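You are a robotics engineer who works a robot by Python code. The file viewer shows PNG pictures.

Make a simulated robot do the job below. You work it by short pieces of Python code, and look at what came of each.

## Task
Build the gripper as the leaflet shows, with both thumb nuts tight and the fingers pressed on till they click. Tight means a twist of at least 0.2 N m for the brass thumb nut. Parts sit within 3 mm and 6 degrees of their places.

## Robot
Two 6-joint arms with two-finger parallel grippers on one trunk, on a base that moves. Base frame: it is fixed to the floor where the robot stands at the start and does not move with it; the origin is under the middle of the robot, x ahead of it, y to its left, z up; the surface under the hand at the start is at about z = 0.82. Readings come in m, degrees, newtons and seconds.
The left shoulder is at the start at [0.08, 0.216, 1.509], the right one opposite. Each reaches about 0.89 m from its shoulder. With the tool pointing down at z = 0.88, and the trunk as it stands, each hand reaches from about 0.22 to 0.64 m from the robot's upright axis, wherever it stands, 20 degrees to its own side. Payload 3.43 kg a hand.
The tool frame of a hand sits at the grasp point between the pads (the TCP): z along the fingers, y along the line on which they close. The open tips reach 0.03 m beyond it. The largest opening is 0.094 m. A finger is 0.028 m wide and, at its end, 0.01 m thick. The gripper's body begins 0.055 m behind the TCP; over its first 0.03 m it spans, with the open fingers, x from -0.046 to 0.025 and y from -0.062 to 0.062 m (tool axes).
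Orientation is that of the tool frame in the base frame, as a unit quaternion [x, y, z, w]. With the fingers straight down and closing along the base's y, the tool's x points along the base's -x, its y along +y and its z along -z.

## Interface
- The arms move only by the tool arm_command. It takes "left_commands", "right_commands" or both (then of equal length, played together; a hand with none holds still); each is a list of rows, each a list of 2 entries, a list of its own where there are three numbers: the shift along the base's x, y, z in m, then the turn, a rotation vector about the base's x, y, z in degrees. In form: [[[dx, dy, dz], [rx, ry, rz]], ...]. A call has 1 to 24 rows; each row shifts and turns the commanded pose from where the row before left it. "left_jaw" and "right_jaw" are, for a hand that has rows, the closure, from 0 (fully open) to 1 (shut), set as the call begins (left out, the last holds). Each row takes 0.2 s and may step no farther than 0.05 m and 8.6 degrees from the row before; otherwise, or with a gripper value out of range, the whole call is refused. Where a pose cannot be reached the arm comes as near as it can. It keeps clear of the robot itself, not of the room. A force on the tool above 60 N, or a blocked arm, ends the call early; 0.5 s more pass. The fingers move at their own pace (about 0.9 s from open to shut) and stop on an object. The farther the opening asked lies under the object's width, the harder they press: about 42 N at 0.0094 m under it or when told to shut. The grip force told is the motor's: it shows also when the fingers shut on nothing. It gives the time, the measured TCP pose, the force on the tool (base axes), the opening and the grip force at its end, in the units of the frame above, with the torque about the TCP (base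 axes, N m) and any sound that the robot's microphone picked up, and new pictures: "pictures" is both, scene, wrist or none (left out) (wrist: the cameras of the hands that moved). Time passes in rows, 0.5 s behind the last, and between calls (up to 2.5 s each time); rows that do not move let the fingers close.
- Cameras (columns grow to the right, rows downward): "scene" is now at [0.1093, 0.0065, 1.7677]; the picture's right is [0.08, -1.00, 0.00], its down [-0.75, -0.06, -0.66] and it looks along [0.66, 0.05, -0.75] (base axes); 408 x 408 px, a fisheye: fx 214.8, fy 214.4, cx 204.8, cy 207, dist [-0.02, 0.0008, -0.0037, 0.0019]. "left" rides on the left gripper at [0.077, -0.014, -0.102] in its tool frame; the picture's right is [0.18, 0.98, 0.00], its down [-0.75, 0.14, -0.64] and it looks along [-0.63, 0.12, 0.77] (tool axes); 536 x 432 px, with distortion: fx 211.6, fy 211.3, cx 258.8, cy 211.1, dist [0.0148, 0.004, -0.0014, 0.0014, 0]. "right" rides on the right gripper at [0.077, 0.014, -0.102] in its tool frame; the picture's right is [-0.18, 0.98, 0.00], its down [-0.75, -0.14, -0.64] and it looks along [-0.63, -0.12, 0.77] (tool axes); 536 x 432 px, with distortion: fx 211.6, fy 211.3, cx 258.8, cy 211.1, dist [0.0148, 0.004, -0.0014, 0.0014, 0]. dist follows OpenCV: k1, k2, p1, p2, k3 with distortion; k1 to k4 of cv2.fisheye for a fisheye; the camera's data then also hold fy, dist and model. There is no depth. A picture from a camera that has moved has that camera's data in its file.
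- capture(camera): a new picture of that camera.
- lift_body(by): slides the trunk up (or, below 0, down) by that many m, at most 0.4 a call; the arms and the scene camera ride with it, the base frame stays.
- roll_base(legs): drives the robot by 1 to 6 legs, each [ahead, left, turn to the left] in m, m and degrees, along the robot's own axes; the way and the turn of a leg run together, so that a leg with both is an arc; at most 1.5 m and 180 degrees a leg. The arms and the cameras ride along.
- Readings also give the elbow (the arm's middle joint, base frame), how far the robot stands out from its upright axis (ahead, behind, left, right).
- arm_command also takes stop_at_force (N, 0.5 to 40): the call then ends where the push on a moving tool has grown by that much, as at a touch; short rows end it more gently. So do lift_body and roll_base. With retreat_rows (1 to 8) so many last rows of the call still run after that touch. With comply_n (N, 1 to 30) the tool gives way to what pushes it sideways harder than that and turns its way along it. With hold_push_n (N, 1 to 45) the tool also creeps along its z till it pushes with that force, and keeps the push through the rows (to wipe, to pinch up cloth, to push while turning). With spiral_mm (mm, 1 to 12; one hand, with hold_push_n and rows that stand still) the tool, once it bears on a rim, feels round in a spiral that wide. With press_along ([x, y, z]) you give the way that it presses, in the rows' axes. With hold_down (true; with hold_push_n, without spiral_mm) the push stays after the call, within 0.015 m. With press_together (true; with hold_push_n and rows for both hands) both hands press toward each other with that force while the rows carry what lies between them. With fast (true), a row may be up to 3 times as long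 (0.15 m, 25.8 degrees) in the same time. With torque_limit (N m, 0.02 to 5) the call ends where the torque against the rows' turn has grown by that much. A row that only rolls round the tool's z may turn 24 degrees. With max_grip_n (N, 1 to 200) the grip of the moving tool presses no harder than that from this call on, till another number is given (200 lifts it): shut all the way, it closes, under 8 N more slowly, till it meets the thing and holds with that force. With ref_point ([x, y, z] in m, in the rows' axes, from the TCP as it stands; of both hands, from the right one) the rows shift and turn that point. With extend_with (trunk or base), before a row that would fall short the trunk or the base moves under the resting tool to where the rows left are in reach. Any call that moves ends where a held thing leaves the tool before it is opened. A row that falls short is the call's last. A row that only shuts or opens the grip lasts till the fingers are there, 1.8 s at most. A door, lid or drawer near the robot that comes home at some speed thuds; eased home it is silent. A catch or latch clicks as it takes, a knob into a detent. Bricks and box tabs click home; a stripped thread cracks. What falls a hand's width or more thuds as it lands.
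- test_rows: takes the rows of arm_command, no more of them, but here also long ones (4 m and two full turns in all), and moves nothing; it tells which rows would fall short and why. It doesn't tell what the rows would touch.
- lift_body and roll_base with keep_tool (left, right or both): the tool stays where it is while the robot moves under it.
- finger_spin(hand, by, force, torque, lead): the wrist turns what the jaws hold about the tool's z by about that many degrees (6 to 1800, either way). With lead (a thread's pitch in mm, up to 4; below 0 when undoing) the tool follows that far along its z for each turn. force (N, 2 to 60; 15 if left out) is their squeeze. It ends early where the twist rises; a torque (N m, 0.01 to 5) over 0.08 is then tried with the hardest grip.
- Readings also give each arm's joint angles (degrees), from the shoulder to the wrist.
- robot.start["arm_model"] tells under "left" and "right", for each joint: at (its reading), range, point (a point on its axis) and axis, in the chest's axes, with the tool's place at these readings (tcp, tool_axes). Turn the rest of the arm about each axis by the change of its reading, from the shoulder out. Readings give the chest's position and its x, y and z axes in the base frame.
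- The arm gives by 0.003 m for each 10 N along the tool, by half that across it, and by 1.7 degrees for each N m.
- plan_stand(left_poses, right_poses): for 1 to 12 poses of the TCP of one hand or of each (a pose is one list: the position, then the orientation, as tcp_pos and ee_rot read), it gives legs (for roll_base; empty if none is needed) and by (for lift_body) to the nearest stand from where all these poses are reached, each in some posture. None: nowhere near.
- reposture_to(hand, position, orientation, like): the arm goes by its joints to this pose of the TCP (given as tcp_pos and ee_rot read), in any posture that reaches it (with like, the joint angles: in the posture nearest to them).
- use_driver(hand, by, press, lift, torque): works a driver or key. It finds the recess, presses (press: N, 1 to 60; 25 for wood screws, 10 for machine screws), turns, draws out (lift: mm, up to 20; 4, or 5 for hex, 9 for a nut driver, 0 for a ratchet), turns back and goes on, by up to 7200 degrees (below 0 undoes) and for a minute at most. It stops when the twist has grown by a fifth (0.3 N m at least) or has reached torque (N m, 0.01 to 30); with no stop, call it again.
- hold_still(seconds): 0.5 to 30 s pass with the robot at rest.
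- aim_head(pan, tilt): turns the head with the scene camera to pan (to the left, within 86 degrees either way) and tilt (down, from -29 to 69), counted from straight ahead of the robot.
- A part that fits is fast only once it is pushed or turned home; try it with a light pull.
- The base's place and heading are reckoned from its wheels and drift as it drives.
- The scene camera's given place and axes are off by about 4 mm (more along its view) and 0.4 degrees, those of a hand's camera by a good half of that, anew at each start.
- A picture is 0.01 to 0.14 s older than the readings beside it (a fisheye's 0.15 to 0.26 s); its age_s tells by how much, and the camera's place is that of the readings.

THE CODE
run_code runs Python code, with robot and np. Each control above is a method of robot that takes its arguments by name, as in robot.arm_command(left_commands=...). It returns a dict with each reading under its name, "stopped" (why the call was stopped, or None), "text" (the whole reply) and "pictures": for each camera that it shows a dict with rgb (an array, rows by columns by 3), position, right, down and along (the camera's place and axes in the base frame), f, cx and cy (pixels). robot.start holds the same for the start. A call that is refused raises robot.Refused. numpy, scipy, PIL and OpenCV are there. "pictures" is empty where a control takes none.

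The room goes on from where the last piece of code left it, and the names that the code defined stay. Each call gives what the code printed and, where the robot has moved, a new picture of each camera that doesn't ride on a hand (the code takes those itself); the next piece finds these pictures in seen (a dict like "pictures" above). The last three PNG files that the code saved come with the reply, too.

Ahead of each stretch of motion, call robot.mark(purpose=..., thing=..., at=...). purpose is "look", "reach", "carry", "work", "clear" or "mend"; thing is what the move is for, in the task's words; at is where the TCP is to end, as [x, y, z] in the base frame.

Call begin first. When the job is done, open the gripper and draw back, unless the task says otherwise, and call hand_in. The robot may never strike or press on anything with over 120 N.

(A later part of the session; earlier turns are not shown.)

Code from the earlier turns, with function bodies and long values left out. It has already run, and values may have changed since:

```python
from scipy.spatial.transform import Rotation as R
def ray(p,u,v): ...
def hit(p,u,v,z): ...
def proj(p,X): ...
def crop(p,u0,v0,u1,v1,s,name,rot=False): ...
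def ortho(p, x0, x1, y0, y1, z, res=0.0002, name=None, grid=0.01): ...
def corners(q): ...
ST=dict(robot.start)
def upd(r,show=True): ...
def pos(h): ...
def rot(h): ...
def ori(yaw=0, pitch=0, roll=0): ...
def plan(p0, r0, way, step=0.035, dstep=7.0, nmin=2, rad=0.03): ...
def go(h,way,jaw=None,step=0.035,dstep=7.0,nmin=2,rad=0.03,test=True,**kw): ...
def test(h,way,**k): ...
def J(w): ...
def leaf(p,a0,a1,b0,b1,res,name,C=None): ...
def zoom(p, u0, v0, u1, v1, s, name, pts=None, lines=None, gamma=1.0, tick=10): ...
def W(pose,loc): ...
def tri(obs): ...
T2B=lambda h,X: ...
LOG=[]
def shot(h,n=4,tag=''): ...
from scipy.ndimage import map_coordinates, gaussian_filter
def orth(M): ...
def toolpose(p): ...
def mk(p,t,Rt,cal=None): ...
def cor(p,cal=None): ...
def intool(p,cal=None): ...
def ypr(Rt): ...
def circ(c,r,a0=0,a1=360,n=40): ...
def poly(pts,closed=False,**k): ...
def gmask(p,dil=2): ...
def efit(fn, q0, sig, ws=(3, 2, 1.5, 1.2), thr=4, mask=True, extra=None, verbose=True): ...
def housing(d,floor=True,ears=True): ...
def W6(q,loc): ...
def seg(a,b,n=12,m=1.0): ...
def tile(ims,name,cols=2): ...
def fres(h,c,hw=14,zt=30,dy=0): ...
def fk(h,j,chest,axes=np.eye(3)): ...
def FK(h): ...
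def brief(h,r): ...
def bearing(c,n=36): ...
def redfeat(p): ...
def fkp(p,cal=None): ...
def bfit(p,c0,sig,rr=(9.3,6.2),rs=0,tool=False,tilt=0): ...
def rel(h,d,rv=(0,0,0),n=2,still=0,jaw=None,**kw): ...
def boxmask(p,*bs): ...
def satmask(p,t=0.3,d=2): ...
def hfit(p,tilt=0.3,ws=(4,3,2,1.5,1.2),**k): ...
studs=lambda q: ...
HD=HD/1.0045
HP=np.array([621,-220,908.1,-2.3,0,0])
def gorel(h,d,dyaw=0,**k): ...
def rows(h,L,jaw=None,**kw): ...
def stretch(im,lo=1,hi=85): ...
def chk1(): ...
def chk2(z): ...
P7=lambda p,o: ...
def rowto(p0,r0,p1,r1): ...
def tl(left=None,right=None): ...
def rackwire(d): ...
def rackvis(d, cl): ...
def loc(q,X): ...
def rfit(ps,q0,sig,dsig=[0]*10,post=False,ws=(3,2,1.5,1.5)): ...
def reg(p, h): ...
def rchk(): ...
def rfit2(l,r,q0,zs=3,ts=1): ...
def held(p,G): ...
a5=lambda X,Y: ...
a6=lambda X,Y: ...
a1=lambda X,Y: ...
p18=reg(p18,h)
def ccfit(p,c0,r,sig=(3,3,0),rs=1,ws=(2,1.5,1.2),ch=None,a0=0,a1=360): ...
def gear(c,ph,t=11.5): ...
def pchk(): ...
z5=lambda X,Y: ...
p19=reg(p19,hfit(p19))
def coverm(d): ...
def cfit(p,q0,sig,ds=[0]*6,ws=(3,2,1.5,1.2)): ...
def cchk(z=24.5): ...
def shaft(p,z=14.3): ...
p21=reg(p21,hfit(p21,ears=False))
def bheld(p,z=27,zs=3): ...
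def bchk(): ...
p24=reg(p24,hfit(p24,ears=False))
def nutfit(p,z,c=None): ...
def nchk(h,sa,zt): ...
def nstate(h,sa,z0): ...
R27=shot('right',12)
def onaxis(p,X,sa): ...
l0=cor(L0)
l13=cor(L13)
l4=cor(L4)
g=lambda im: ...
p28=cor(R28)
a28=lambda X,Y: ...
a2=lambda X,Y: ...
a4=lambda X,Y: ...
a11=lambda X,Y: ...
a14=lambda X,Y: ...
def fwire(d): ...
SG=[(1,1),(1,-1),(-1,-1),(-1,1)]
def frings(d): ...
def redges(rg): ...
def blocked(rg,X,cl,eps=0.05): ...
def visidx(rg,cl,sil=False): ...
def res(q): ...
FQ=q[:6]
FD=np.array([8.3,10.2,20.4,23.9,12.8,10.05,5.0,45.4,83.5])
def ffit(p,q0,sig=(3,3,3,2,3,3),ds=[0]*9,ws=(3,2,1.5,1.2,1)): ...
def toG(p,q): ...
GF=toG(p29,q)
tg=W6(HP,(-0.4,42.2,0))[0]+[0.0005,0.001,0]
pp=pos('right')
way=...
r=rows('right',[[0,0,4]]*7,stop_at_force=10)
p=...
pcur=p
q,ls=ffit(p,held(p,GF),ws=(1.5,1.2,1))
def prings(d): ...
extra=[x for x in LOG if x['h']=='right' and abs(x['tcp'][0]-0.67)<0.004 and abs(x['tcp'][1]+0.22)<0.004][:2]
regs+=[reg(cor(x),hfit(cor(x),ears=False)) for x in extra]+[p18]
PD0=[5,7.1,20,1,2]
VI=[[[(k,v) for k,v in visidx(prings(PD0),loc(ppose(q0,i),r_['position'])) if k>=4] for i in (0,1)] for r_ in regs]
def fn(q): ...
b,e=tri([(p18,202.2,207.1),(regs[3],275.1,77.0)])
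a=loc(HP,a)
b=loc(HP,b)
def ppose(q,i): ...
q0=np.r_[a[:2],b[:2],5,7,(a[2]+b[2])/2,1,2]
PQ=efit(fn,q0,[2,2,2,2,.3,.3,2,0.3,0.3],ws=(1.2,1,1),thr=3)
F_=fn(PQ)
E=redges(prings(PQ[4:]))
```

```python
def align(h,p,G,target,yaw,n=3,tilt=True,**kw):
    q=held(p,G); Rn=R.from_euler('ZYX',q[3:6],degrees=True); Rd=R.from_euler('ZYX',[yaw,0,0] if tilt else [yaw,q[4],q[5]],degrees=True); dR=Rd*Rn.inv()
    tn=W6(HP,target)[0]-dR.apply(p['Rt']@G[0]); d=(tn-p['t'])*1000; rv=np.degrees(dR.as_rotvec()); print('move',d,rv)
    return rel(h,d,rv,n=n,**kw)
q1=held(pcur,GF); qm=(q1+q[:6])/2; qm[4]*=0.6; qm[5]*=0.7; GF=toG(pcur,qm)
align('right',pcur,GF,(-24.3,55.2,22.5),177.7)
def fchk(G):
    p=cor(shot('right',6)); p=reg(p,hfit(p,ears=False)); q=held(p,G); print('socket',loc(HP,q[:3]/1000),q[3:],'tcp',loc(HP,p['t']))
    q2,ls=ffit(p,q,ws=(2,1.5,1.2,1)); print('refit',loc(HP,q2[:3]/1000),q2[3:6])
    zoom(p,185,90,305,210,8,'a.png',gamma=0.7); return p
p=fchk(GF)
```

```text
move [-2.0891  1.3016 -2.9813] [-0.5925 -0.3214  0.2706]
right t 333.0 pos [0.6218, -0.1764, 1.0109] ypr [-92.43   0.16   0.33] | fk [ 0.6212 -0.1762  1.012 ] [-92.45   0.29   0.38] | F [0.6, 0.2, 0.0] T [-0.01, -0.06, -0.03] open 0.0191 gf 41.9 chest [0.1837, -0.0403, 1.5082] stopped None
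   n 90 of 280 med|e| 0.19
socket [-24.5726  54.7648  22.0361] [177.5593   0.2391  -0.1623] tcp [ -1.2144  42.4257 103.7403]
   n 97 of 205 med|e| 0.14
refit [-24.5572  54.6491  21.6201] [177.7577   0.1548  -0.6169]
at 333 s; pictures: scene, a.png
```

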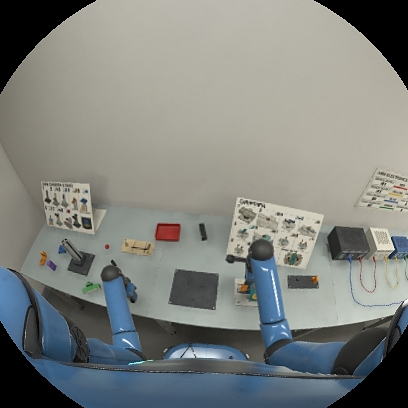

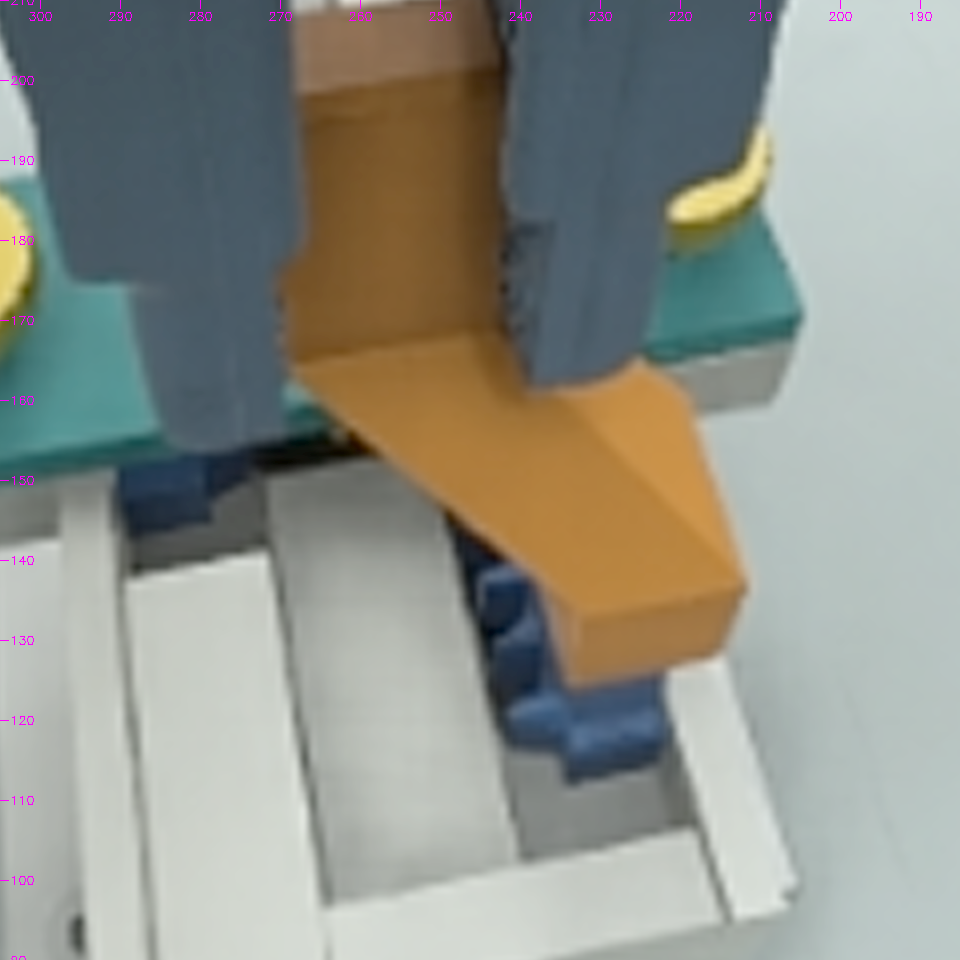

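```python
robot.mark(purpose='work',thing='finger',at=[0.622,-0.176,0.989])
rows('right',[[0.05,0.15,-0.7]]*2+[[0,0,-0.9]]*4+[[0,0,-1.2]]*18,stop_at_force=6)
p=fchk(GF)
```

```text
right t 338.2 pos [0.6218, -0.1748, 0.9903] ypr [-92.43   0.16   0.33] | fk [ 0.6226 -0.1755  0.9913] [-92.4    0.18   0.46] | F [0.0, 0.4, 1.2] T [-0.01, 0.04, 0.0] open 0.0191 gf 42.1 chest [0.1836, -0.0403, 1.5081] stopped stopped in row 23 (right hand): the force on the tool changed by as much as was asked; the commanded pose now lies on the row's line, as far along as the tool got
   > heard: snap
   > stopped in row 23 (right hand): the force on the tool changed by as much as was asked; the commanded pose now lies on the row's line, as far along as the tool got
   n 83 of 280 med|e| 0.12
socket [-24.0538  55.2346   0.7205] [177.6278   0.2264  -0.0949] tcp [-0.6627 43.0194 82.4338]
   n 114 of 205 med|e| 0.11
refit [-24.1551  55.0936   0.0882] [177.717   -0.0033  -0.7011]
at 338 s; pictures: scene, a.png
```

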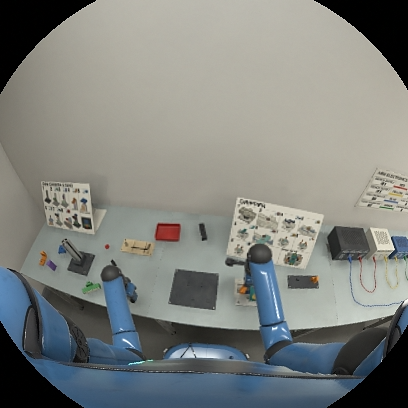

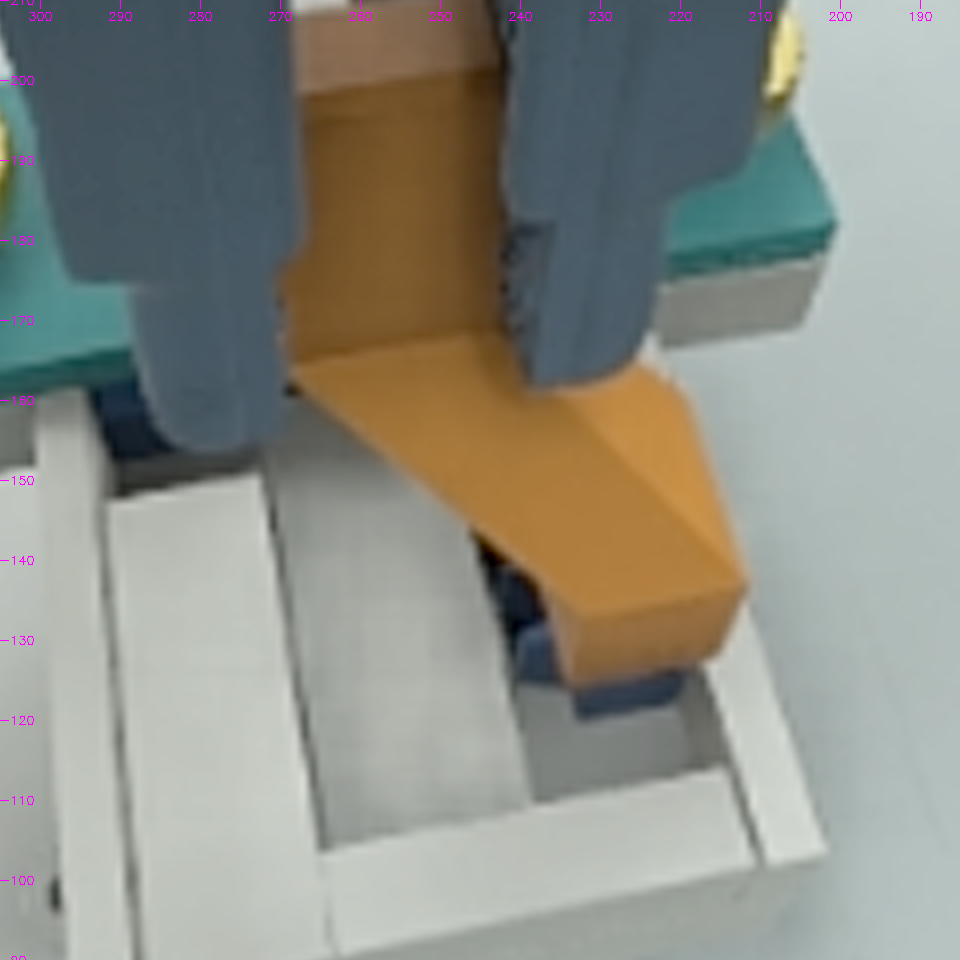

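```python
rows('right',[[0,0,-1.1]]*4+[[0,0,0]]*2)
p=fchk(GF)
rows('right',[[0,0,1.4]]*3+[[0,0,0.7]]*4+[[0,0,0]]*2)
p=fchk(GF)
```

```text
right t 339.4 pos [0.622, -0.1748, 0.9902] ypr [-92.35   0.24   0.25] | fk [ 0.6217 -0.1766  0.9913] [-92.3    0.23   0.32] | F [-0.4, -1.2, 9.7] T [0.01, 0.2, 0.0] open 0.0191 gf 41.8 chest [0.1822, -0.0413, 1.5088] stopped None
   > left_mean force: [0.21, -0.01, -0.04]
   > right_mean force: [-0.19, -1.25, 10.67]
   n 86 of 280 med|e| 0.13
socket [-24.0608  55.357    0.72  ] [177.6563   0.1607  -0.1262] tcp [-0.57   43.1088 82.3997]
   n 114 of 205 med|e| 0.11
refit [-23.9308  55.2488   0.3552] [177.985    0.5044  -0.4862]
right t 341.3 pos [0.6229, -0.1756, 0.9906] ypr [-92.43  -0.01   0.49] | fk [ 0.6219 -0.1748  0.9914] [-92.37   0.05   0.52] | F [-1.5, -0.5, -4.8] T [0.09, -0.03, 0.01] open 0.0191 gf 42.0 chest [0.1834, -0.0399, 1.5079] stopped None
   > left_mean force: [-0.05, -0.16, -0.06]
   > right_mean force: [-0.46, 0.07, -4.56]
   n 85 of 280 med|e| 0.11
socket [-23.6424  55.4026   1.2605] [177.5907   0.46    -0.2349] tcp [-0.5927 42.9735 83.0386]
   n 107 of 205 med|e| 0.1
refit [-23.7214  55.3014   0.8569] [177.6755   0.2444  -0.7194]
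at 341 s; pictures: scene, a.png
```

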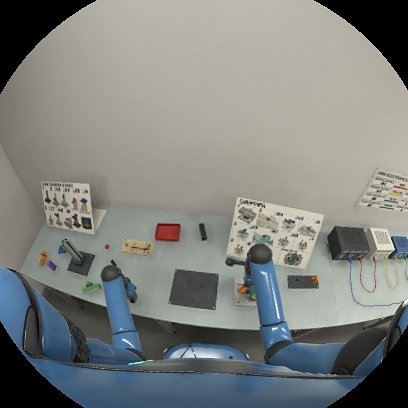

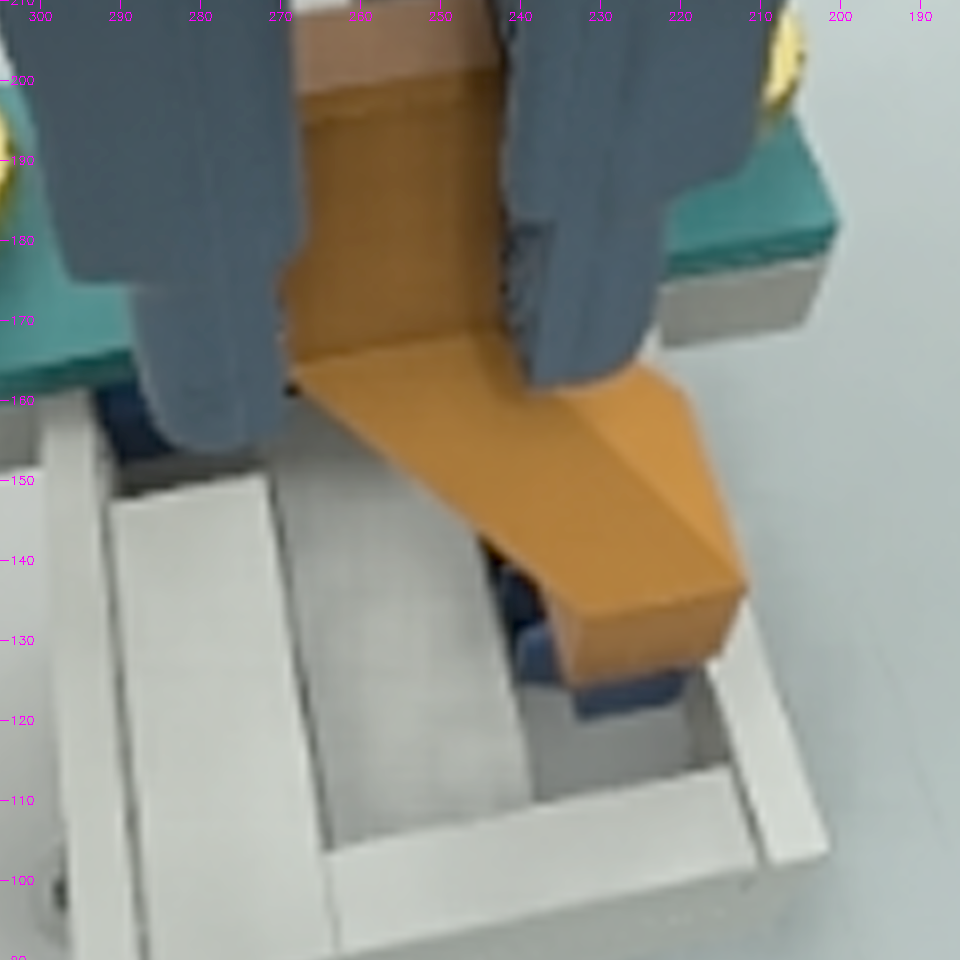

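```python
robot.mark(purpose='clear',thing='finger',at=[0.621,-0.225,1.015])
rows('right',[[0,0,-1.0]]*2,jaw=J(0.039))
robot.mark(purpose='reach',thing='finger',at=[0.664,-0.531,0.9075])
pp=pos('right')
way=[([pp[0]-0.002,pp[1]-0.045,1.015],ori(-92)),([0.645,-0.39,1.01],ori(0)),([0.664,-0.531,0.985],ori(80)),([0.664,-0.531,0.952],ori(87.6))]
tl(right=way); print(len(plan(pos('right'),rot('right'),way,0.035,9.5)))
go('right',way,dstep=9.5,rad=0.015,fast=True)
R30=shot('right',8); p30=cor(R30)
a=p30['rgb'].astype(float); m=(a[...,0]>a[...,2]*2)&(a[...,0]>60); m[:90]=0; m[200:]=0; m[:,:195]=0; m[:,290:]=0; V,U=np.nonzero(m)
a=p28['rgb'].astype(float); m=(a[...,0]>a[...,2]*2)&(a[...,0]>60); m[:90]=0; m[200:]=0; m[:,:195]=0; m[:,290:]=0; V0,U0=np.nonzero(m)
sh=(hit(p30,U.mean(),V.mean(),0.875)-hit(p28,U0.mean(),V0.mean(),0.875))*1000
q,ls=ffit(p30,FQ+np.r_[sh,0,0,0],sig=(3,3,0.7,2,3,3)); print(q[:6],p30['t'])
zoom(p30,195,95,295,195,9,'a.png',gamma=0.8,lines=ls)
```

```text
right t 342.2 pos [0.623, -0.1753, 0.9912] ypr [-91.95   0.48   0.66] | fk [ 0.6219 -0.1744  0.9912] [-91.9    0.56   0.56] | F [0.3, -0.7, -0.4] T [-0.04, 0.01, 0.01] open 0.0388 gf 0.0 chest [0.183, -0.0397, 1.508] stopped None
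every row is in reach
--
22
right t 347.1 pos [0.6643, -0.5314, 0.9518] ypr [87.49 -0.08 -0.08] | fk [ 0.6627 -0.5301  0.9515] [87.58 -0.03 -0.22] | F [0.3, -0.2, 0.7] T [0.02, 0.02, -0.01] open 0.0388 gf 0.1 chest [0.1829, -0.0397, 1.508] stopped None
   n 163 of 183 med|e| 0.1
[ 687.1798 -541.7006  827.3669   -2.2098   -3.593    -0.0668] [ 0.6618 -0.5305  0.9519]
at 347 s; pictures: scene, a.png
```

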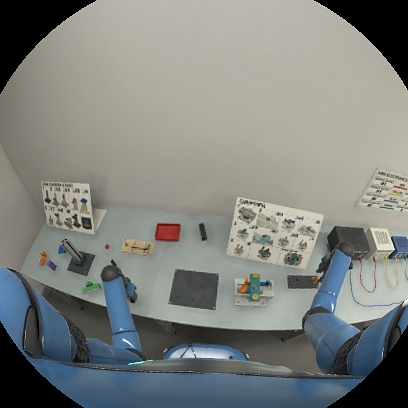

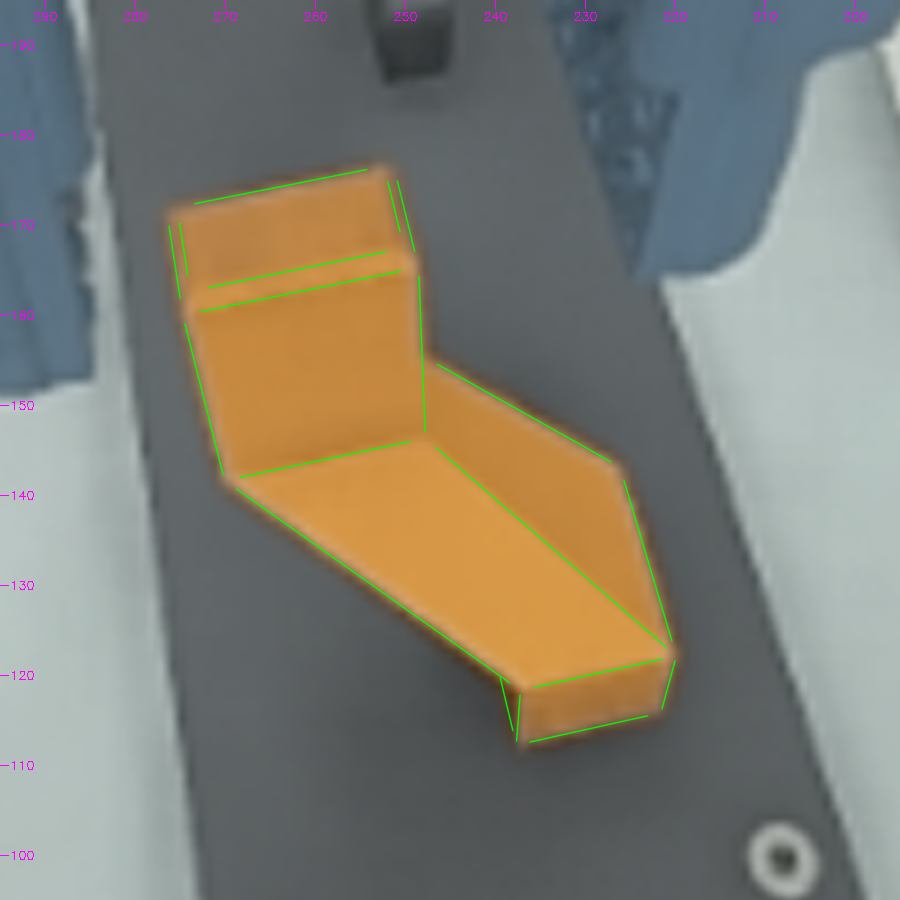

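```python
d=np.array([663.4,-527.95,907.5])-p30['t']*1000
go('right',[(pos('right')+d/1000,ori(87.7))],step=0.014)
rows('right',[[0,0,0]],jaw=1.0,max_grip_n=200)
assert 0.017<ST['right_opening']<0.022
p31=cor(shot('right',6)); q,ls=ffit(p31,held(p31,GF)); print(q[:6],p31['t'],ypr(p31['Rt'])); GF2=toG(p31,q); print(GF2[0])
tg=W6(HP,(-0.2,-42.6,0))[0]
robot.mark(purpose='carry',thing='finger',at=[tg[0],tg[1],0.99])
pp=pos('right')
r=rows('right',[[0,0,4]]*7,stop_at_force=10)
if not r['stopped']:
    go('right',[([pp[0],pp[1],0.965],None),([0.64,-0.39,1.027],ori(87.7)),([tg[0],tg[1],1.027],ori(87.7)),([tg[0],tg[1],1.016],ori(87.7))],rad=0.02)
    p=cor(shot('right',6)); h=hfit(p,ears=False); print(h); p=reg(p,h); pcur=p
    q1=held(p,GF2); print('socket',loc(HP,q1[:3]/1000),q1[3:]); q,ls=ffit(p,q1,ws=(1.5,1.2,1)); print('refit',loc(HP,q[:3]/1000),q[3:6])
    zoom(p,170,60,350,210,7,'a.png',gamma=0.8,lines=[W6(q,c) for c in fwire(FD)]+[W6(HP,c) for c in housing(HD)])
    def endl(a,b,s): return [W6(HP,[(a-5.8,b+s*10,-0.7),(a+5.8,b+s*10,-0.7),(a+5.8,b+s*10,-13.3),(a-5.8,b+s*10,-13.3),(a-5.8,b+s*10,-0.7)])]
    pf=[x for x in LOG if x['h']=='right' and abs(x['tcp'][2]-1.0141)<1e-5][0]; pf=reg(cor(pf),hfit(cor(pf),ears=False))
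    tile([zoom(p,205,100,255,145,12,None,lines=endl(23.85,-55.3,-1),gamma=0.7),zoom(pf,205,100,255,145,12,None,lines=endl(-24.4,55.2,1),gamma=0.7)],'b.png')
```

```text
right t 348.4 pos [0.6631, -0.5286, 0.9075] ypr [87.41 -0.08 -0.08] | fk [ 0.664  -0.5279  0.9079] [87.47 -0.01 -0.22] | F [0.1, -0.8, 0.4] T [-0.02, 0.02, 0.02] open 0.0388 gf 0.2 chest [0.1831, -0.0399, 1.508] stopped None
right t 349.4 pos [0.6632, -0.5286, 0.9071] ypr [87.89  0.01 -0.32] | fk [ 0.6633 -0.5276  0.9069] [87.77  0.03 -0.13] | F [-1.1, 0.5, -1.2] T [0.0, 0.0, 0.01] open 0.0192 gf 42.3 chest [0.183, -0.0399, 1.508] stopped None
   > left_mean force: [0.04, 0.11, -0.12]
   > right_mean force: [0.05, 0.07, -0.08]
   n 120 of 205 med|e| 0.1
[ 688.5547 -541.1905  825.9015   -2.292    -0.9463   -0.2918] [ 0.6643 -0.5285  0.9076] [87.6702  0.1473 -0.1627]
[ 0.0119 -0.0245  0.0818]
right t 351.2 pos [0.6643, -0.5278, 0.9352] ypr [87.89  0.01 -0.32] | fk [ 0.6628 -0.5271  0.9346] [87.78  0.03 -0.14] | F [-0.7, -0.3, -0.1] T [-0.01, 0.04, 0.01] open 0.0192 gf 41.8 chest [0.183, -0.0398, 1.508] stopped None
right t 353.9 pos [0.6181, -0.2632, 1.0157] ypr [87.32  0.24  0.25] | fk [ 0.6181 -0.2625  1.016 ] [87.25  0.19  0.21] | F [-0.2, 0.4, -0.1] T [0.01, -0.02, 0.03] open 0.0192 gf 42.4 chest [0.1831, -0.0401, 1.508] stopped None
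   n 83 of 280 med|e| 0.12
[ 620.8978 -217.567   907.7982   -2.4282   -0.245     0.0984]
socket [ 22.8572 -56.2516  25.7418] [-2.5152 -0.2853 -0.201 ]
   n 116 of 205 med|e| 0.12
refit [ 22.7332 -56.101   25.3572] [-2.1422 -0.0784 -0.3377]
   n 89 of 280 med|e| 0.15
at 354 s; pictures: scene, a.png, b.png
```

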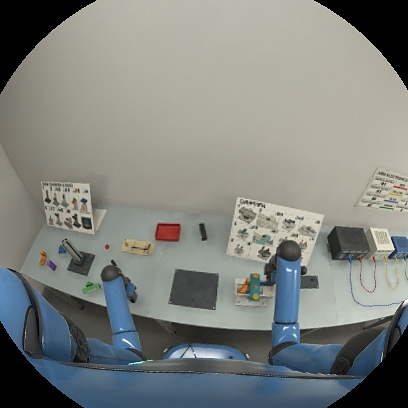

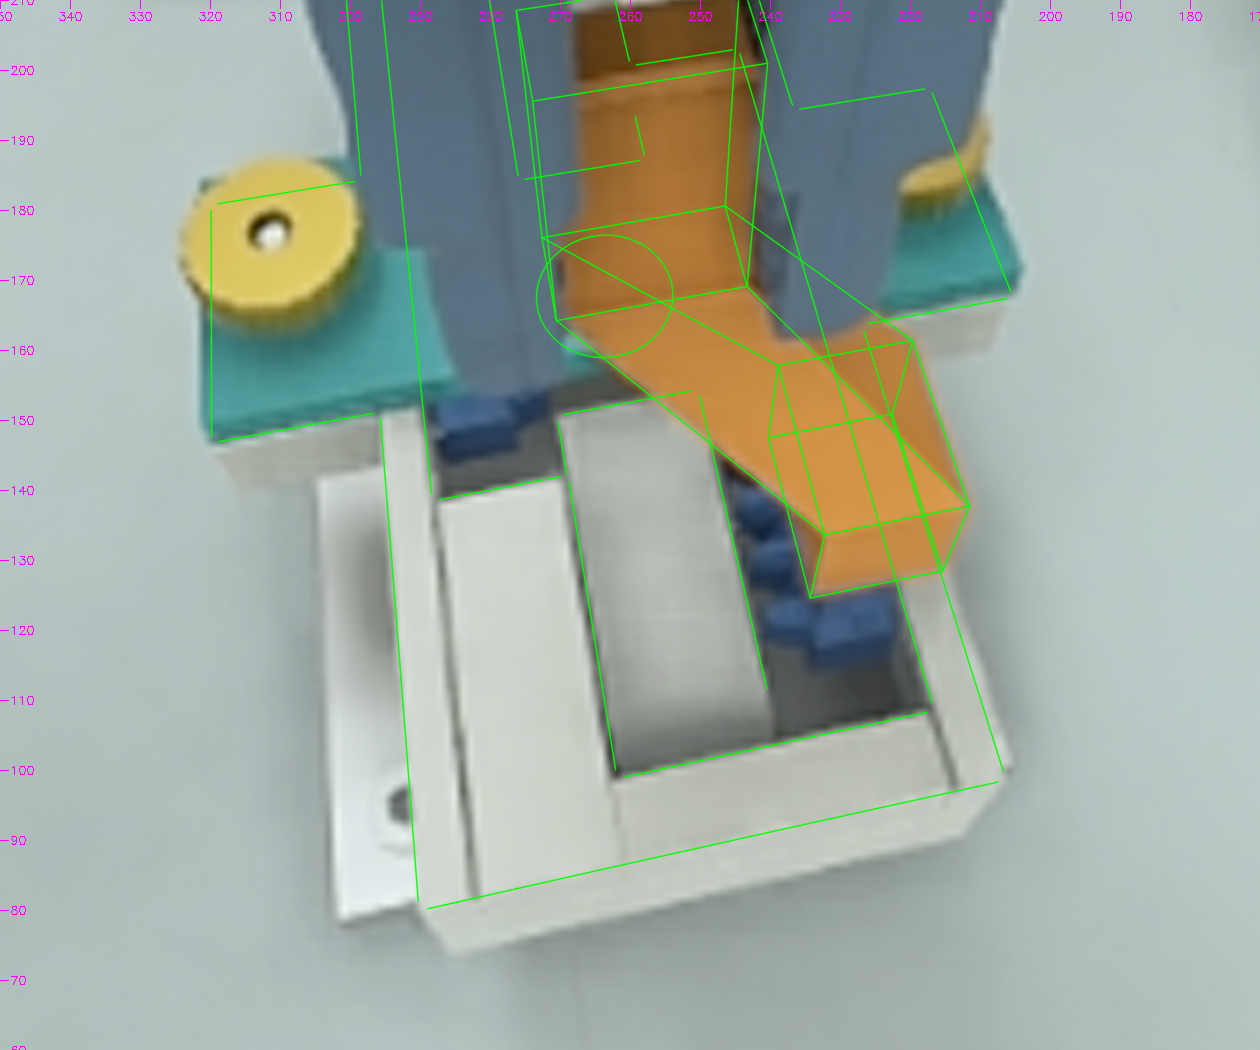

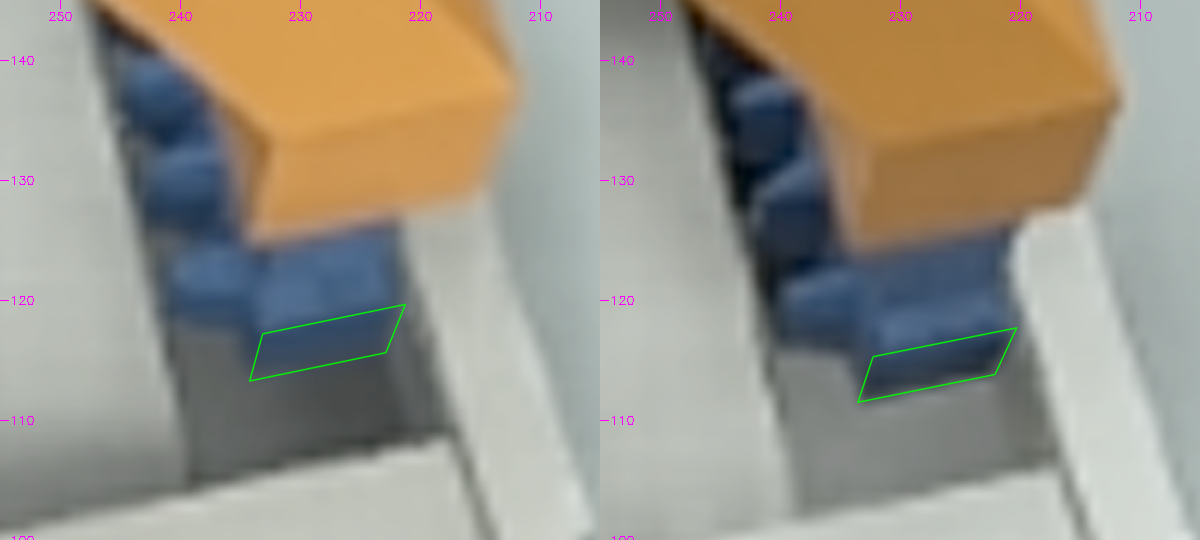

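```python
qm=(q1+q[:6])/2; GF2=toG(pcur,qm)
align('right',pcur,GF2,(23.6,-54.9,22.5),-2.3,tilt=False)
p=fchk(GF2); e=np.array([23.7,-54.8])-loc(HP,held(p,GF2)[:3]/1000)[:2]; print(e)
if np.linalg.norm(e)<1.0:
    robot.mark(purpose='work',thing='finger',at=[0.619,-0.262,0.99])
    rows('right',[[e[0]*0.35,e[1]*0.35,-0.7]]*2+[[0,0,-0.9]]*3+[[0,0,-1.22]]*19,stop_at_force=6)
    p=fchk(GF2)
```

```text
move [ 0.8491  1.2314 -3.0495] [ 0.     -0.      0.0287]
right t 354.7 pos [0.621, -0.2626, 1.0133] ypr [87.32  0.16  0.17] | fk [ 0.6193 -0.2615  1.0135] [87.31  0.09  0.2 ] | F [-0.4, -0.2, -0.6] T [-0.01, -0.01, -0.01] open 0.0192 gf 42.1 chest [0.183, -0.0399, 1.508] stopped None
   n 83 of 280 med|e| 0.19
socket [ 24.2427 -55.1702  23.0963] [-2.3297 -0.2391 -0.4162] tcp [  0.4862 -43.347  105.2701]
   n 116 of 205 med|e| 0.12
refit [ 24.2458 -55.0495  22.7938] [-2.2628 -0.1841 -0.4946]
[-0.5427  0.3702]
right t 360.0 pos [0.6195, -0.2629, 0.9914] ypr [87.32  0.16  0.17] | fk [ 0.6191 -0.2607  0.9915] [87.31  0.08  0.21] | F [-0.1, 0.1, 1.1] T [-0.03, -0.01, -0.02] open 0.0192 gf 42.3 chest [0.1831, -0.0397, 1.5079] stopped stopped in row 24 (right hand): the force on the tool changed by as much as was asked; the commanded pose now lies on the row's line, as far along as the tool got
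   > heard: snap
   > stopped in row 24 (right hand): the force on the tool changed by as much as was asked; the commanded pose now lies on the row's line, as far along as the tool got
   n 84 of 280 med|e| 0.18
socket [ 24.1531 -54.9001   0.7064] [-2.2933 -0.2555 -0.1979] tcp [  0.3654 -43.4055  82.9178]
   n 119 of 205 med|e| 0.1
refit [ 24.2529 -54.7491  -0.2315] [-2.3845 -0.1928 -0.5862]
at 360 s; pictures: scene, a.png
```

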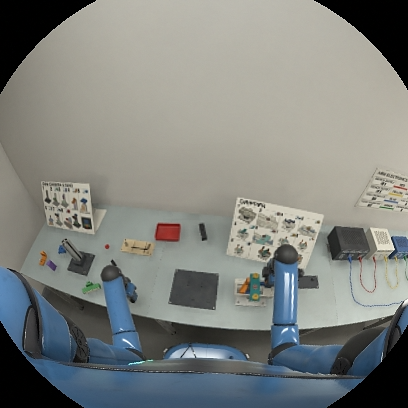

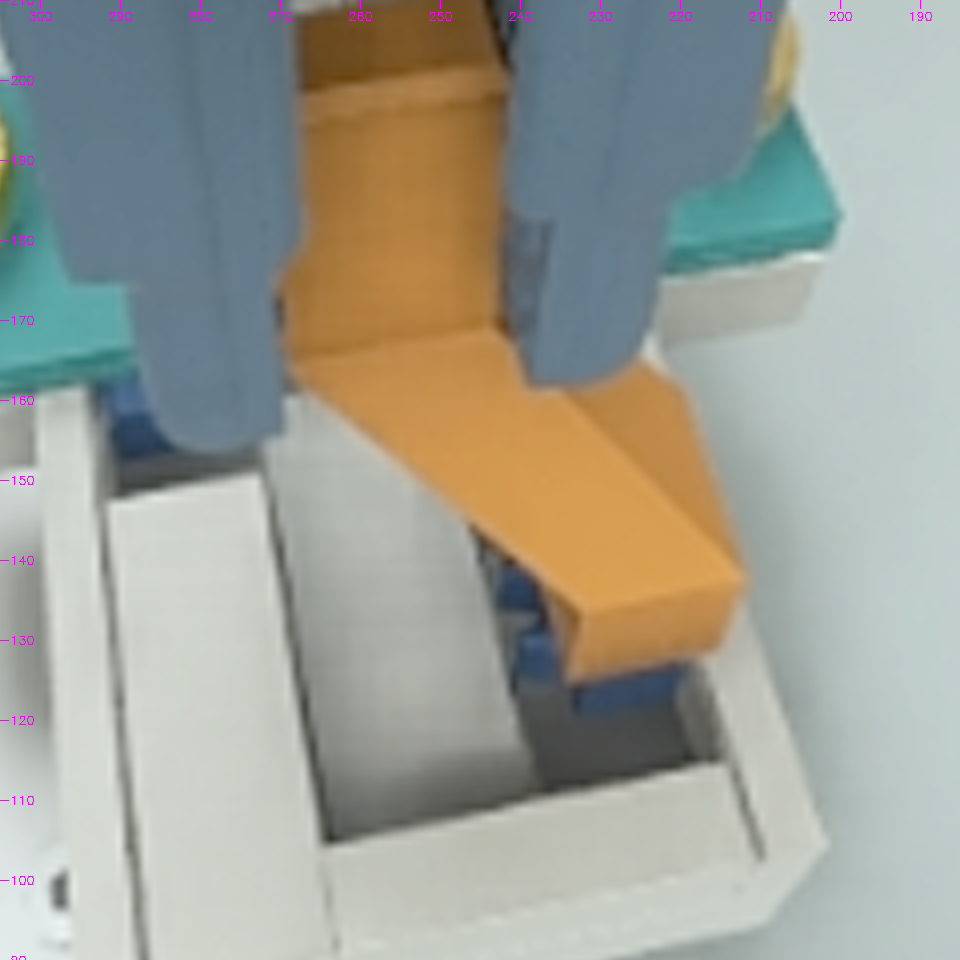

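```python
rows('right',[[0,0,-1.1]]*4+[[0,0,0]]*2)
r=rows('right',[[0,0,1.4]]*3+[[0,0,0.7]]*4+[[0,0,0]]*2)
p=fchk(GF2)
if r['right_mean force'][2]<-2.5:
    robot.mark(purpose='clear',thing='finger',at=[0.59,-0.425,1.04])
    rows('right',[[0,0,-1.0]]*2,jaw=J(0.039))
    pp=pos('right')
    way=[([pp[0]-0.002,pp[1]-0.045,1.015],ori(87)),([0.59,-0.425,1.04],ori(12))]
    tl(right=way); go('right',way,dstep=8,rad=0.015)
    R32=shot('right',8); p32=cor(R32); h=hfit(p32,ears=False); print(h); p32=reg(p32,h)
    zoom(p32,335,50,535,260,5,'b.png')
```

```text
right t 361.3 pos [0.6191, -0.2627, 0.9913] ypr [87.25  0.   -0.16] | fk [ 0.6196 -0.2611  0.9919] [87.28 -0.02 -0.16] | F [-2.0, -1.0, 9.7] T [-0.03, 0.0, 0.03] open 0.0192 gf 41.8 chest [0.1819, -0.0396, 1.5083] stopped None
   > left_mean force: [0.03, 0.0, -0.16]
   > right_mean force: [-1.93, -0.54, 9.92]
right t 363.2 pos [0.6195, -0.2617, 0.9914] ypr [87.25 -0.09  0.4 ] | fk [ 0.6192 -0.2622  0.9914] [87.28 -0.01  0.43] | F [0.4, -0.3, -4.3] T [-0.08, 0.08, 0.01] open 0.0192 gf 42.1 chest [0.1836, -0.041, 1.5074] stopped None
   > left_mean force: [0.24, 0.14, 0.11]
   > right_mean force: [0.22, 0.48, -3.92]
   n 82 of 280 med|e| 0.19
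socket [ 23.96   -54.8848   1.211 ] [-2.275   0.017  -0.2575] tcp [  0.5598 -43.3121  83.5226]
   n 118 of 205 med|e| 0.11
refit [ 24.0013 -54.7904   0.5393] [-2.4851  0.0593 -0.5126]
right t 364.1 pos [0.6198, -0.2617, 0.9911] ypr [87.41 -0.08  0.08] | fk [ 0.6194 -0.2622  0.991 ] [87.38 -0.    0.11] | F [0.7, 0.5, -0.3] T [0.04, 0.01, -0.01] open 0.039 gf 0.1 chest [0.1831, -0.0409, 1.5075] stopped None
every row is in reach
--
right t 367.0 pos [0.5899, -0.4257, 1.0395] ypr [12.17  0.35  0.08] | fk [ 0.5912 -0.4253  1.0402] [12.2   0.33  0.09] | F [0.1, 0.7, 0.4] T [-0.02, 0.0, 0.02] open 0.039 gf 0.2 chest [0.1847, -0.0406, 1.5081] stopped None
   n 111 of 280 med|e| 0.2
[ 622.3137 -219.0898  906.8653   -2.3224   -0.0722   -0.261 ]
at 367 s; pictures: scene, a.png, b.png
```

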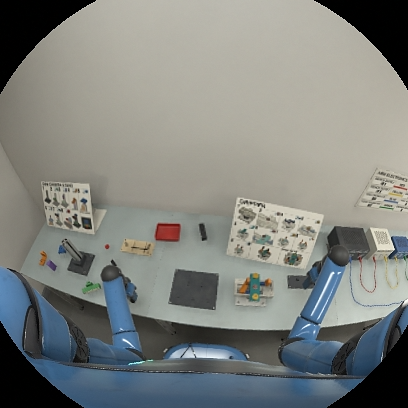

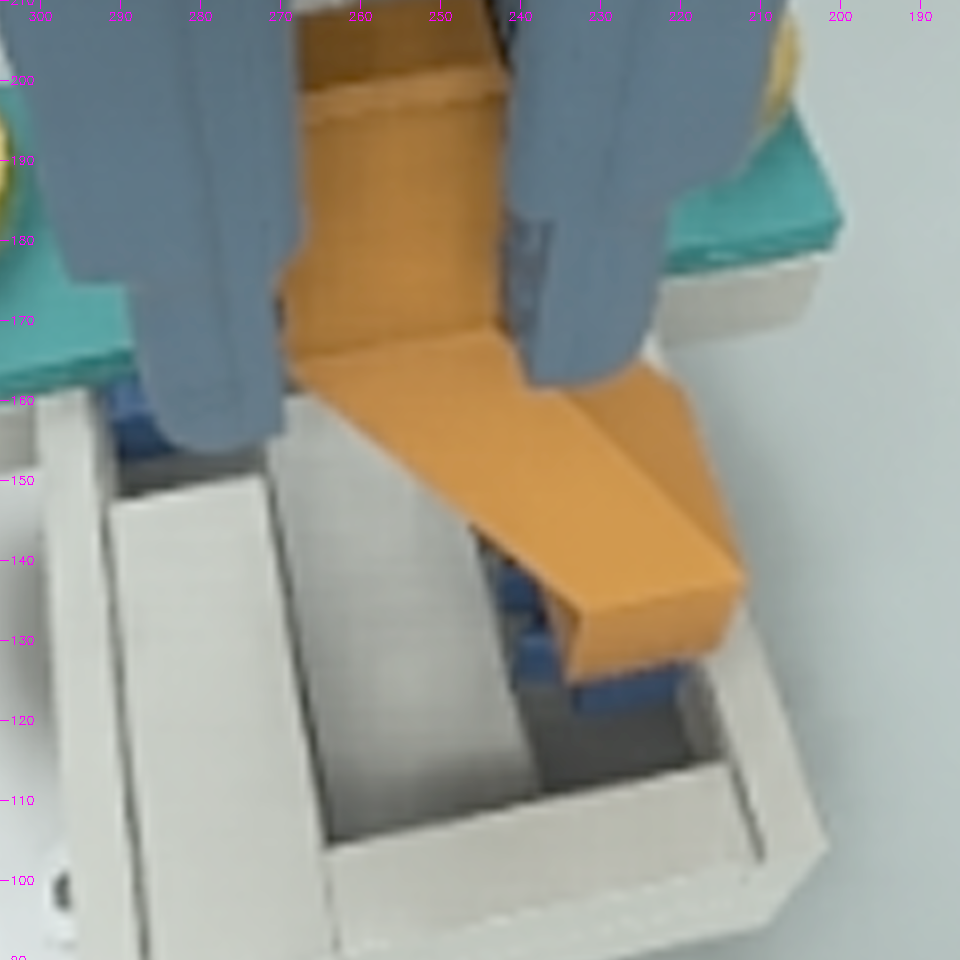

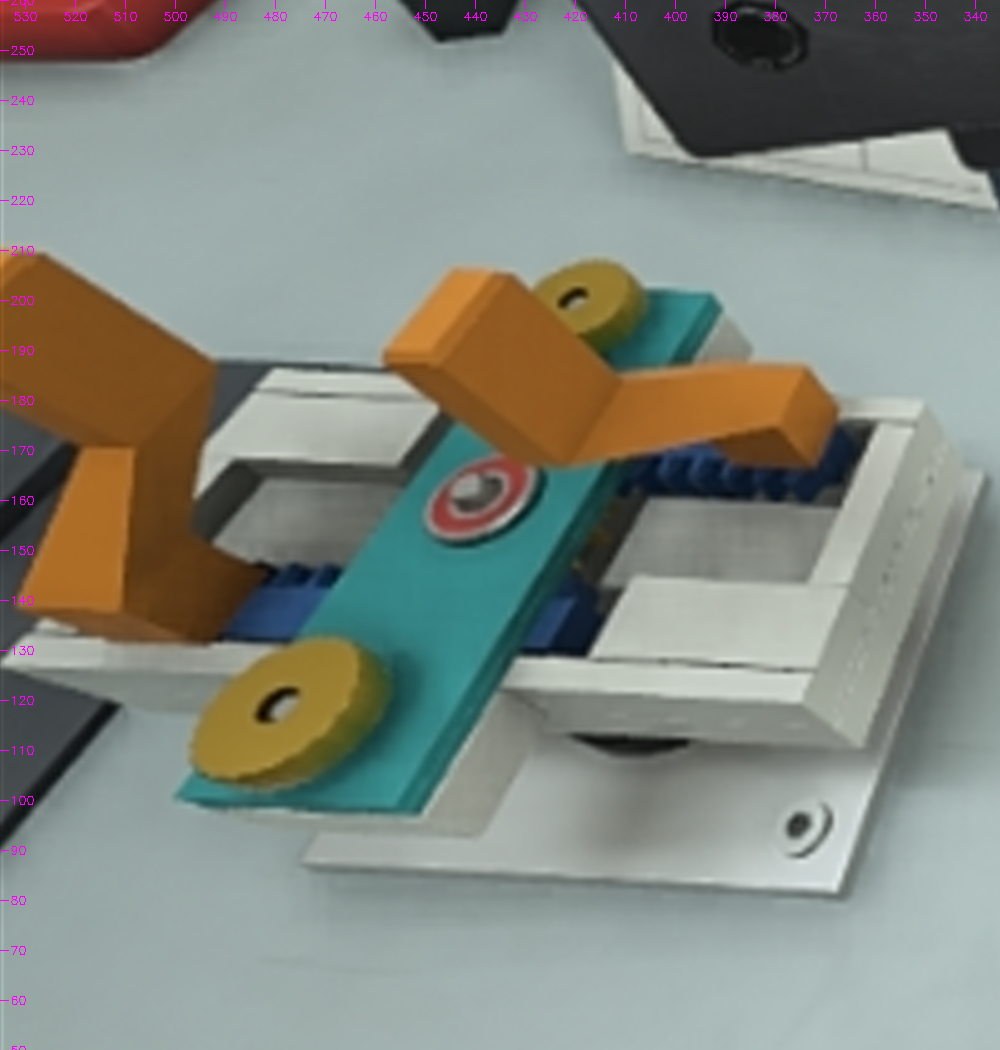

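```python
fA0=np.r_[W6(HP,(-24.1,55.2,0.3))[0]*1000,177.7,0,0]; fB0=np.r_[W6(HP,(24.1,-54.9,0.3))[0]*1000,-2.3,0,0]
qa,la=ffit(p32,fA0,sig=(1,1,0.5,1,2,2)); qb,lb=ffit(p32,fB0,sig=(1,1,0.5,1,2,2))
BT=(-FD[3],FD[4],FD[8])
for q in (qa,qb): print(loc(HP,q[:3]/1000),q[3:6],'blade top',loc(HP,W6(q,BT)[0]))
def brings(d): return np.array([[(i*d[0],j*d[1],0) for i,j in SG],[(i*d[0],j*d[1],d[2]) for i,j in SG]],float)
L14=shot('left',8); l14=cor(L14)
TD0=[12.3,7.8,27]
vs=[l14,l13,l0,l4,l13]; st=[(536,313.3,-4.7),(536,313.3,-4.7),(533.5,313.3,-4.7),(708.3,465.3,45),(706.3,463.3,45)]
a=gaussian_filter(L14['rgb'].astype(float).mean(2),0.7); c=hit(l14,264.5,158,0.847)*1000; st[0]=(c[0],c[1],-4.7)
def tp(q,i): return np.r_[q[3+3*i:5+3*i],820,q[5+3*i],0,0]
q0=np.r_[TD0,np.ravel(st)]
VI=[visidx(brings(TD0),loc(tp(q0,i),p_['position']),sil=True) for i,p_ in enumerate(vs)]
def fn(q):
    E=redges(brings(q[:3])); return [(p_,[W6(tp(q,i),E[k][v]) for k,v in VI[i]]) for i,p_ in enumerate(vs)]
TQ=efit(fn,q0,[1,1,3]+[3,3,3]*5,ws=(3,2,2,1.5),mask=False); print(TQ[:3],TQ[3:].reshape(-1,3),efit.sd[:6],l14['t'],ypr(l14['Rt']))
F_=fn(TQ)
tile([zoom(l14,235,120,295,180,10,None,lines=F_[0][1],gamma=0.6),zoom(l4,385,78,425,118,15,None,lines=F_[3][1],gamma=0.6)],'a.png')
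zoom(p32,355,120,535,220,7,'b.png',lines=la+lb)
```

```text
n 118 of 210 med|e| 0.1
   n 191 of 204 med|e| 0.1
[-23.7893  54.9328   0.6655] [178.2952  -0.2726   0.9352] blade top [ 0.6262 43.7503 84.2486]
[ 24.5633 -55.2186   0.2827] [-2.4588  0.4376 -1.0501] blade top [  1.3396 -40.826   83.7142]
   n 60 of 60 med|e| 0.11
   n 55 of 60 med|e| 0.1
   n 60 of 60 med|e| 0.1
   n 60 of 60 med|e| 0.1
   n 60 of 60 med|e| 0.11
[12.976   8.1885 26.5917] [[536.2461 315.173   -5.1033]
 [535.9414 314.1337  -4.7054]
 [533.8113 314.0045  -4.6777]
 [708.7587 467.0042  46.9368]
 [707.5833 464.5373  46.4521]] [0.0534 0.0389 0.2562 0.1036 0.0577 0.3438] [0.5376 0.3117 0.9059] [-4.5983 -0.1854 -0.3395]
at 367 s; pictures: a.png, b.png
```

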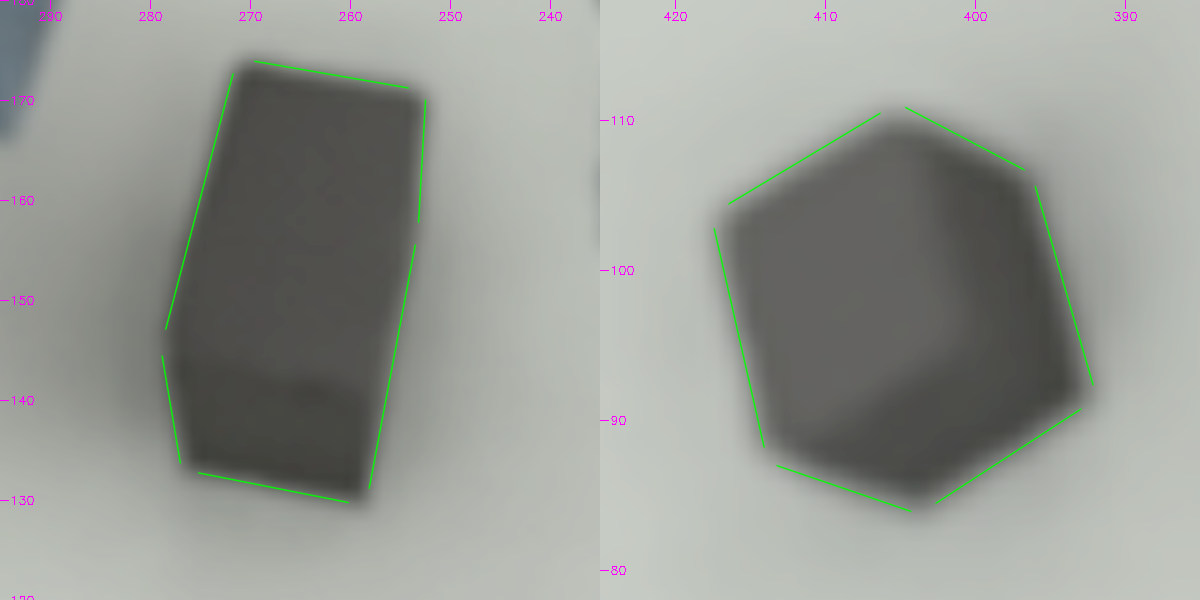

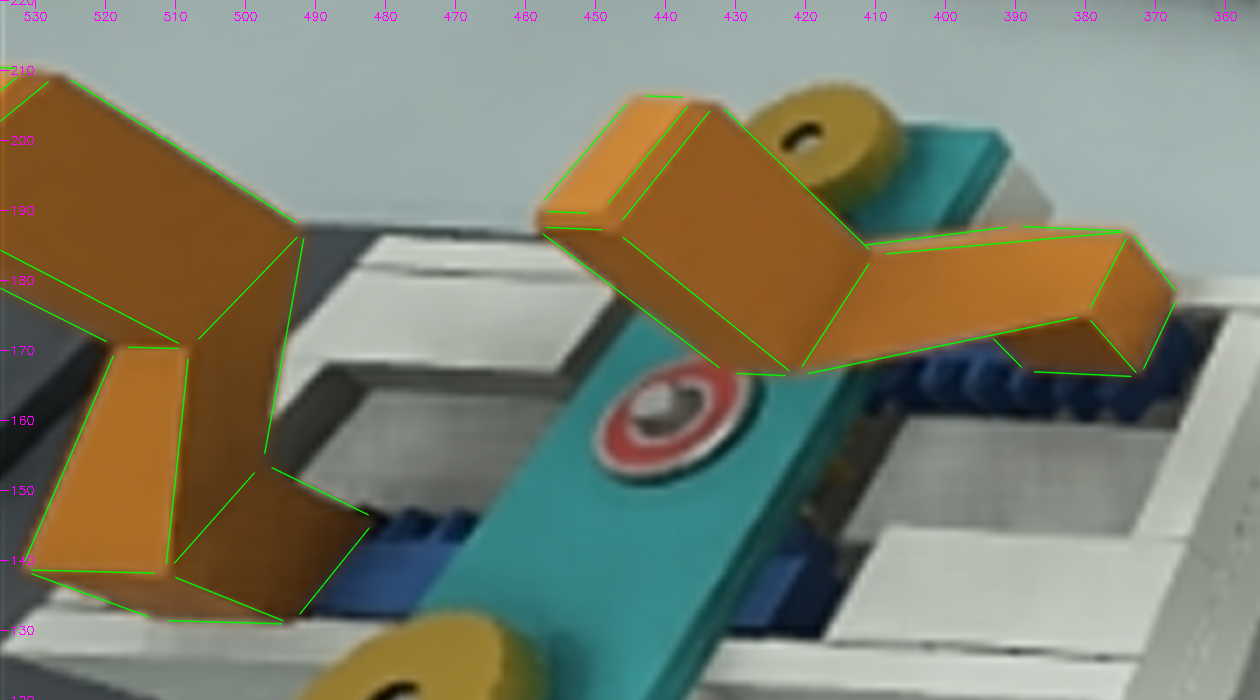

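```python
TD=np.array([12.95,8.1,26.6])
def tfit(p,q0,sig=(3,3,0,3,0,0),mask=None,ws=(3,2,2,1.5)):
    vi=visidx(brings(TD),loc(np.array(q0,float),p['position']),sil=True); E=redges(brings(TD))
    fn=lambda q:[(p,[W6(q,E[k][v]) for k,v in vi])]
    q=efit(fn,q0,sig,ws=ws,mask=False); return q,fn(q)[0][1]
robot.mark(purpose='reach',thing='rubber tip',at=[0.536,0.315,0.855])
d=np.array([536.2,315.1,855.5])-l14['t']*1000
go('left',[(pos('left')+d/1000,ori(-4.8))],step=0.014)
L15=shot('left',6); l15=cor(L15); q,ls=tfit(l15,[536.2,315.1,820,-4.8,0,0]); print(q,l15['t'],ypr(l15['Rt']),toG(l15,q)[0])
g0=toG(l15,q)[0]
assert abs(g0[1])<0.003
rows('left',[[0,0,0]],jaw=1.0,max_grip_n=30)
L16=shot('left',6)
assert 0.012<ST['left_opening']<0.018
tg=W6(HP,(0,-42.3,0))[0]+[0.0005,0.0015,0]
robot.mark(purpose='carry',thing='rubber tip',at=[tg[0],tg[1],1.004])
pp=pos('left')
way=[(pp+[0,0,0.05],None),([0.60,-0.03,1.055],ori(-2.3)),([tg[0],tg[1],1.055],ori(-2.3)),([tg[0],tg[1],1.04],ori(-2.3))]
t=robot.test_rows(left_commands=plan(pos('left'),rot('left'),way,0.037,7,2,0.02))['text']; print(t)
if 'every row' in t:
    go('left',way,step=0.037,rad=0.02)
    L17=shot('left',8); R33=shot('right',8)
    tile([zoom(l15,220,140,310,220,7,None,lines=ls,gamma=0.55),zoom(L16,220,140,310,220,7,None,gamma=0.55)],'a.png')
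    zoom(L17,190,40,420,240,5,'b.png',gamma=0.7); zoom(R33,355,100,535,280,6,'c.png',gamma=0.7)
```

```text
left t 368.5 pos [0.5351, 0.3133, 0.8546] ypr [-4.7  -0.22 -0.24] | fk [0.5368 0.3143 0.8544] [-4.68 -0.24 -0.37] | F [0.2, -0.4, -0.1] T [0.02, 0.0, 0.0] open 0.0382 gf 0.1 chest [0.1848, -0.0404, 1.5081] stopped None
   n 60 of 60 med|e| 0.2
[536.1514 314.5199 820.      -5.4806   0.       0.    ] [0.5366 0.3147 0.8547] [-4.5381 -0.2525 -0.3954] [0.0002 0.     0.0347]
left t 369.6 pos [0.5349, 0.3132, 0.8545] ypr [-4.7   0.24 -0.33] | fk [0.5365 0.3149 0.8544] [-4.57  0.16 -0.25] | F [-0.4, 0.5, 0.6] T [0.0, 0.0, -0.01] open 0.0162 gf 24.3 chest [0.1846, -0.0405, 1.5081] stopped None
   > left_mean force: [-0.31, -0.24, 0.23]
   > right_mean force: [0.03, -0.18, 0.12]
every row is in reach
left t 374.2 pos [0.62, -0.2587, 1.0413] ypr [-2.63 -0.23  0.22] | fk [ 0.62   -0.2602  1.0413] [-2.49 -0.12  0.27] | F [0.0, -0.6, -0.4] T [0.0, -0.02, 0.0] open 0.0162 gf 24.8 chest [0.1831, -0.0411, 1.5079] stopped None
at 374 s; pictures: scene, a.png, b.png, c.png
```

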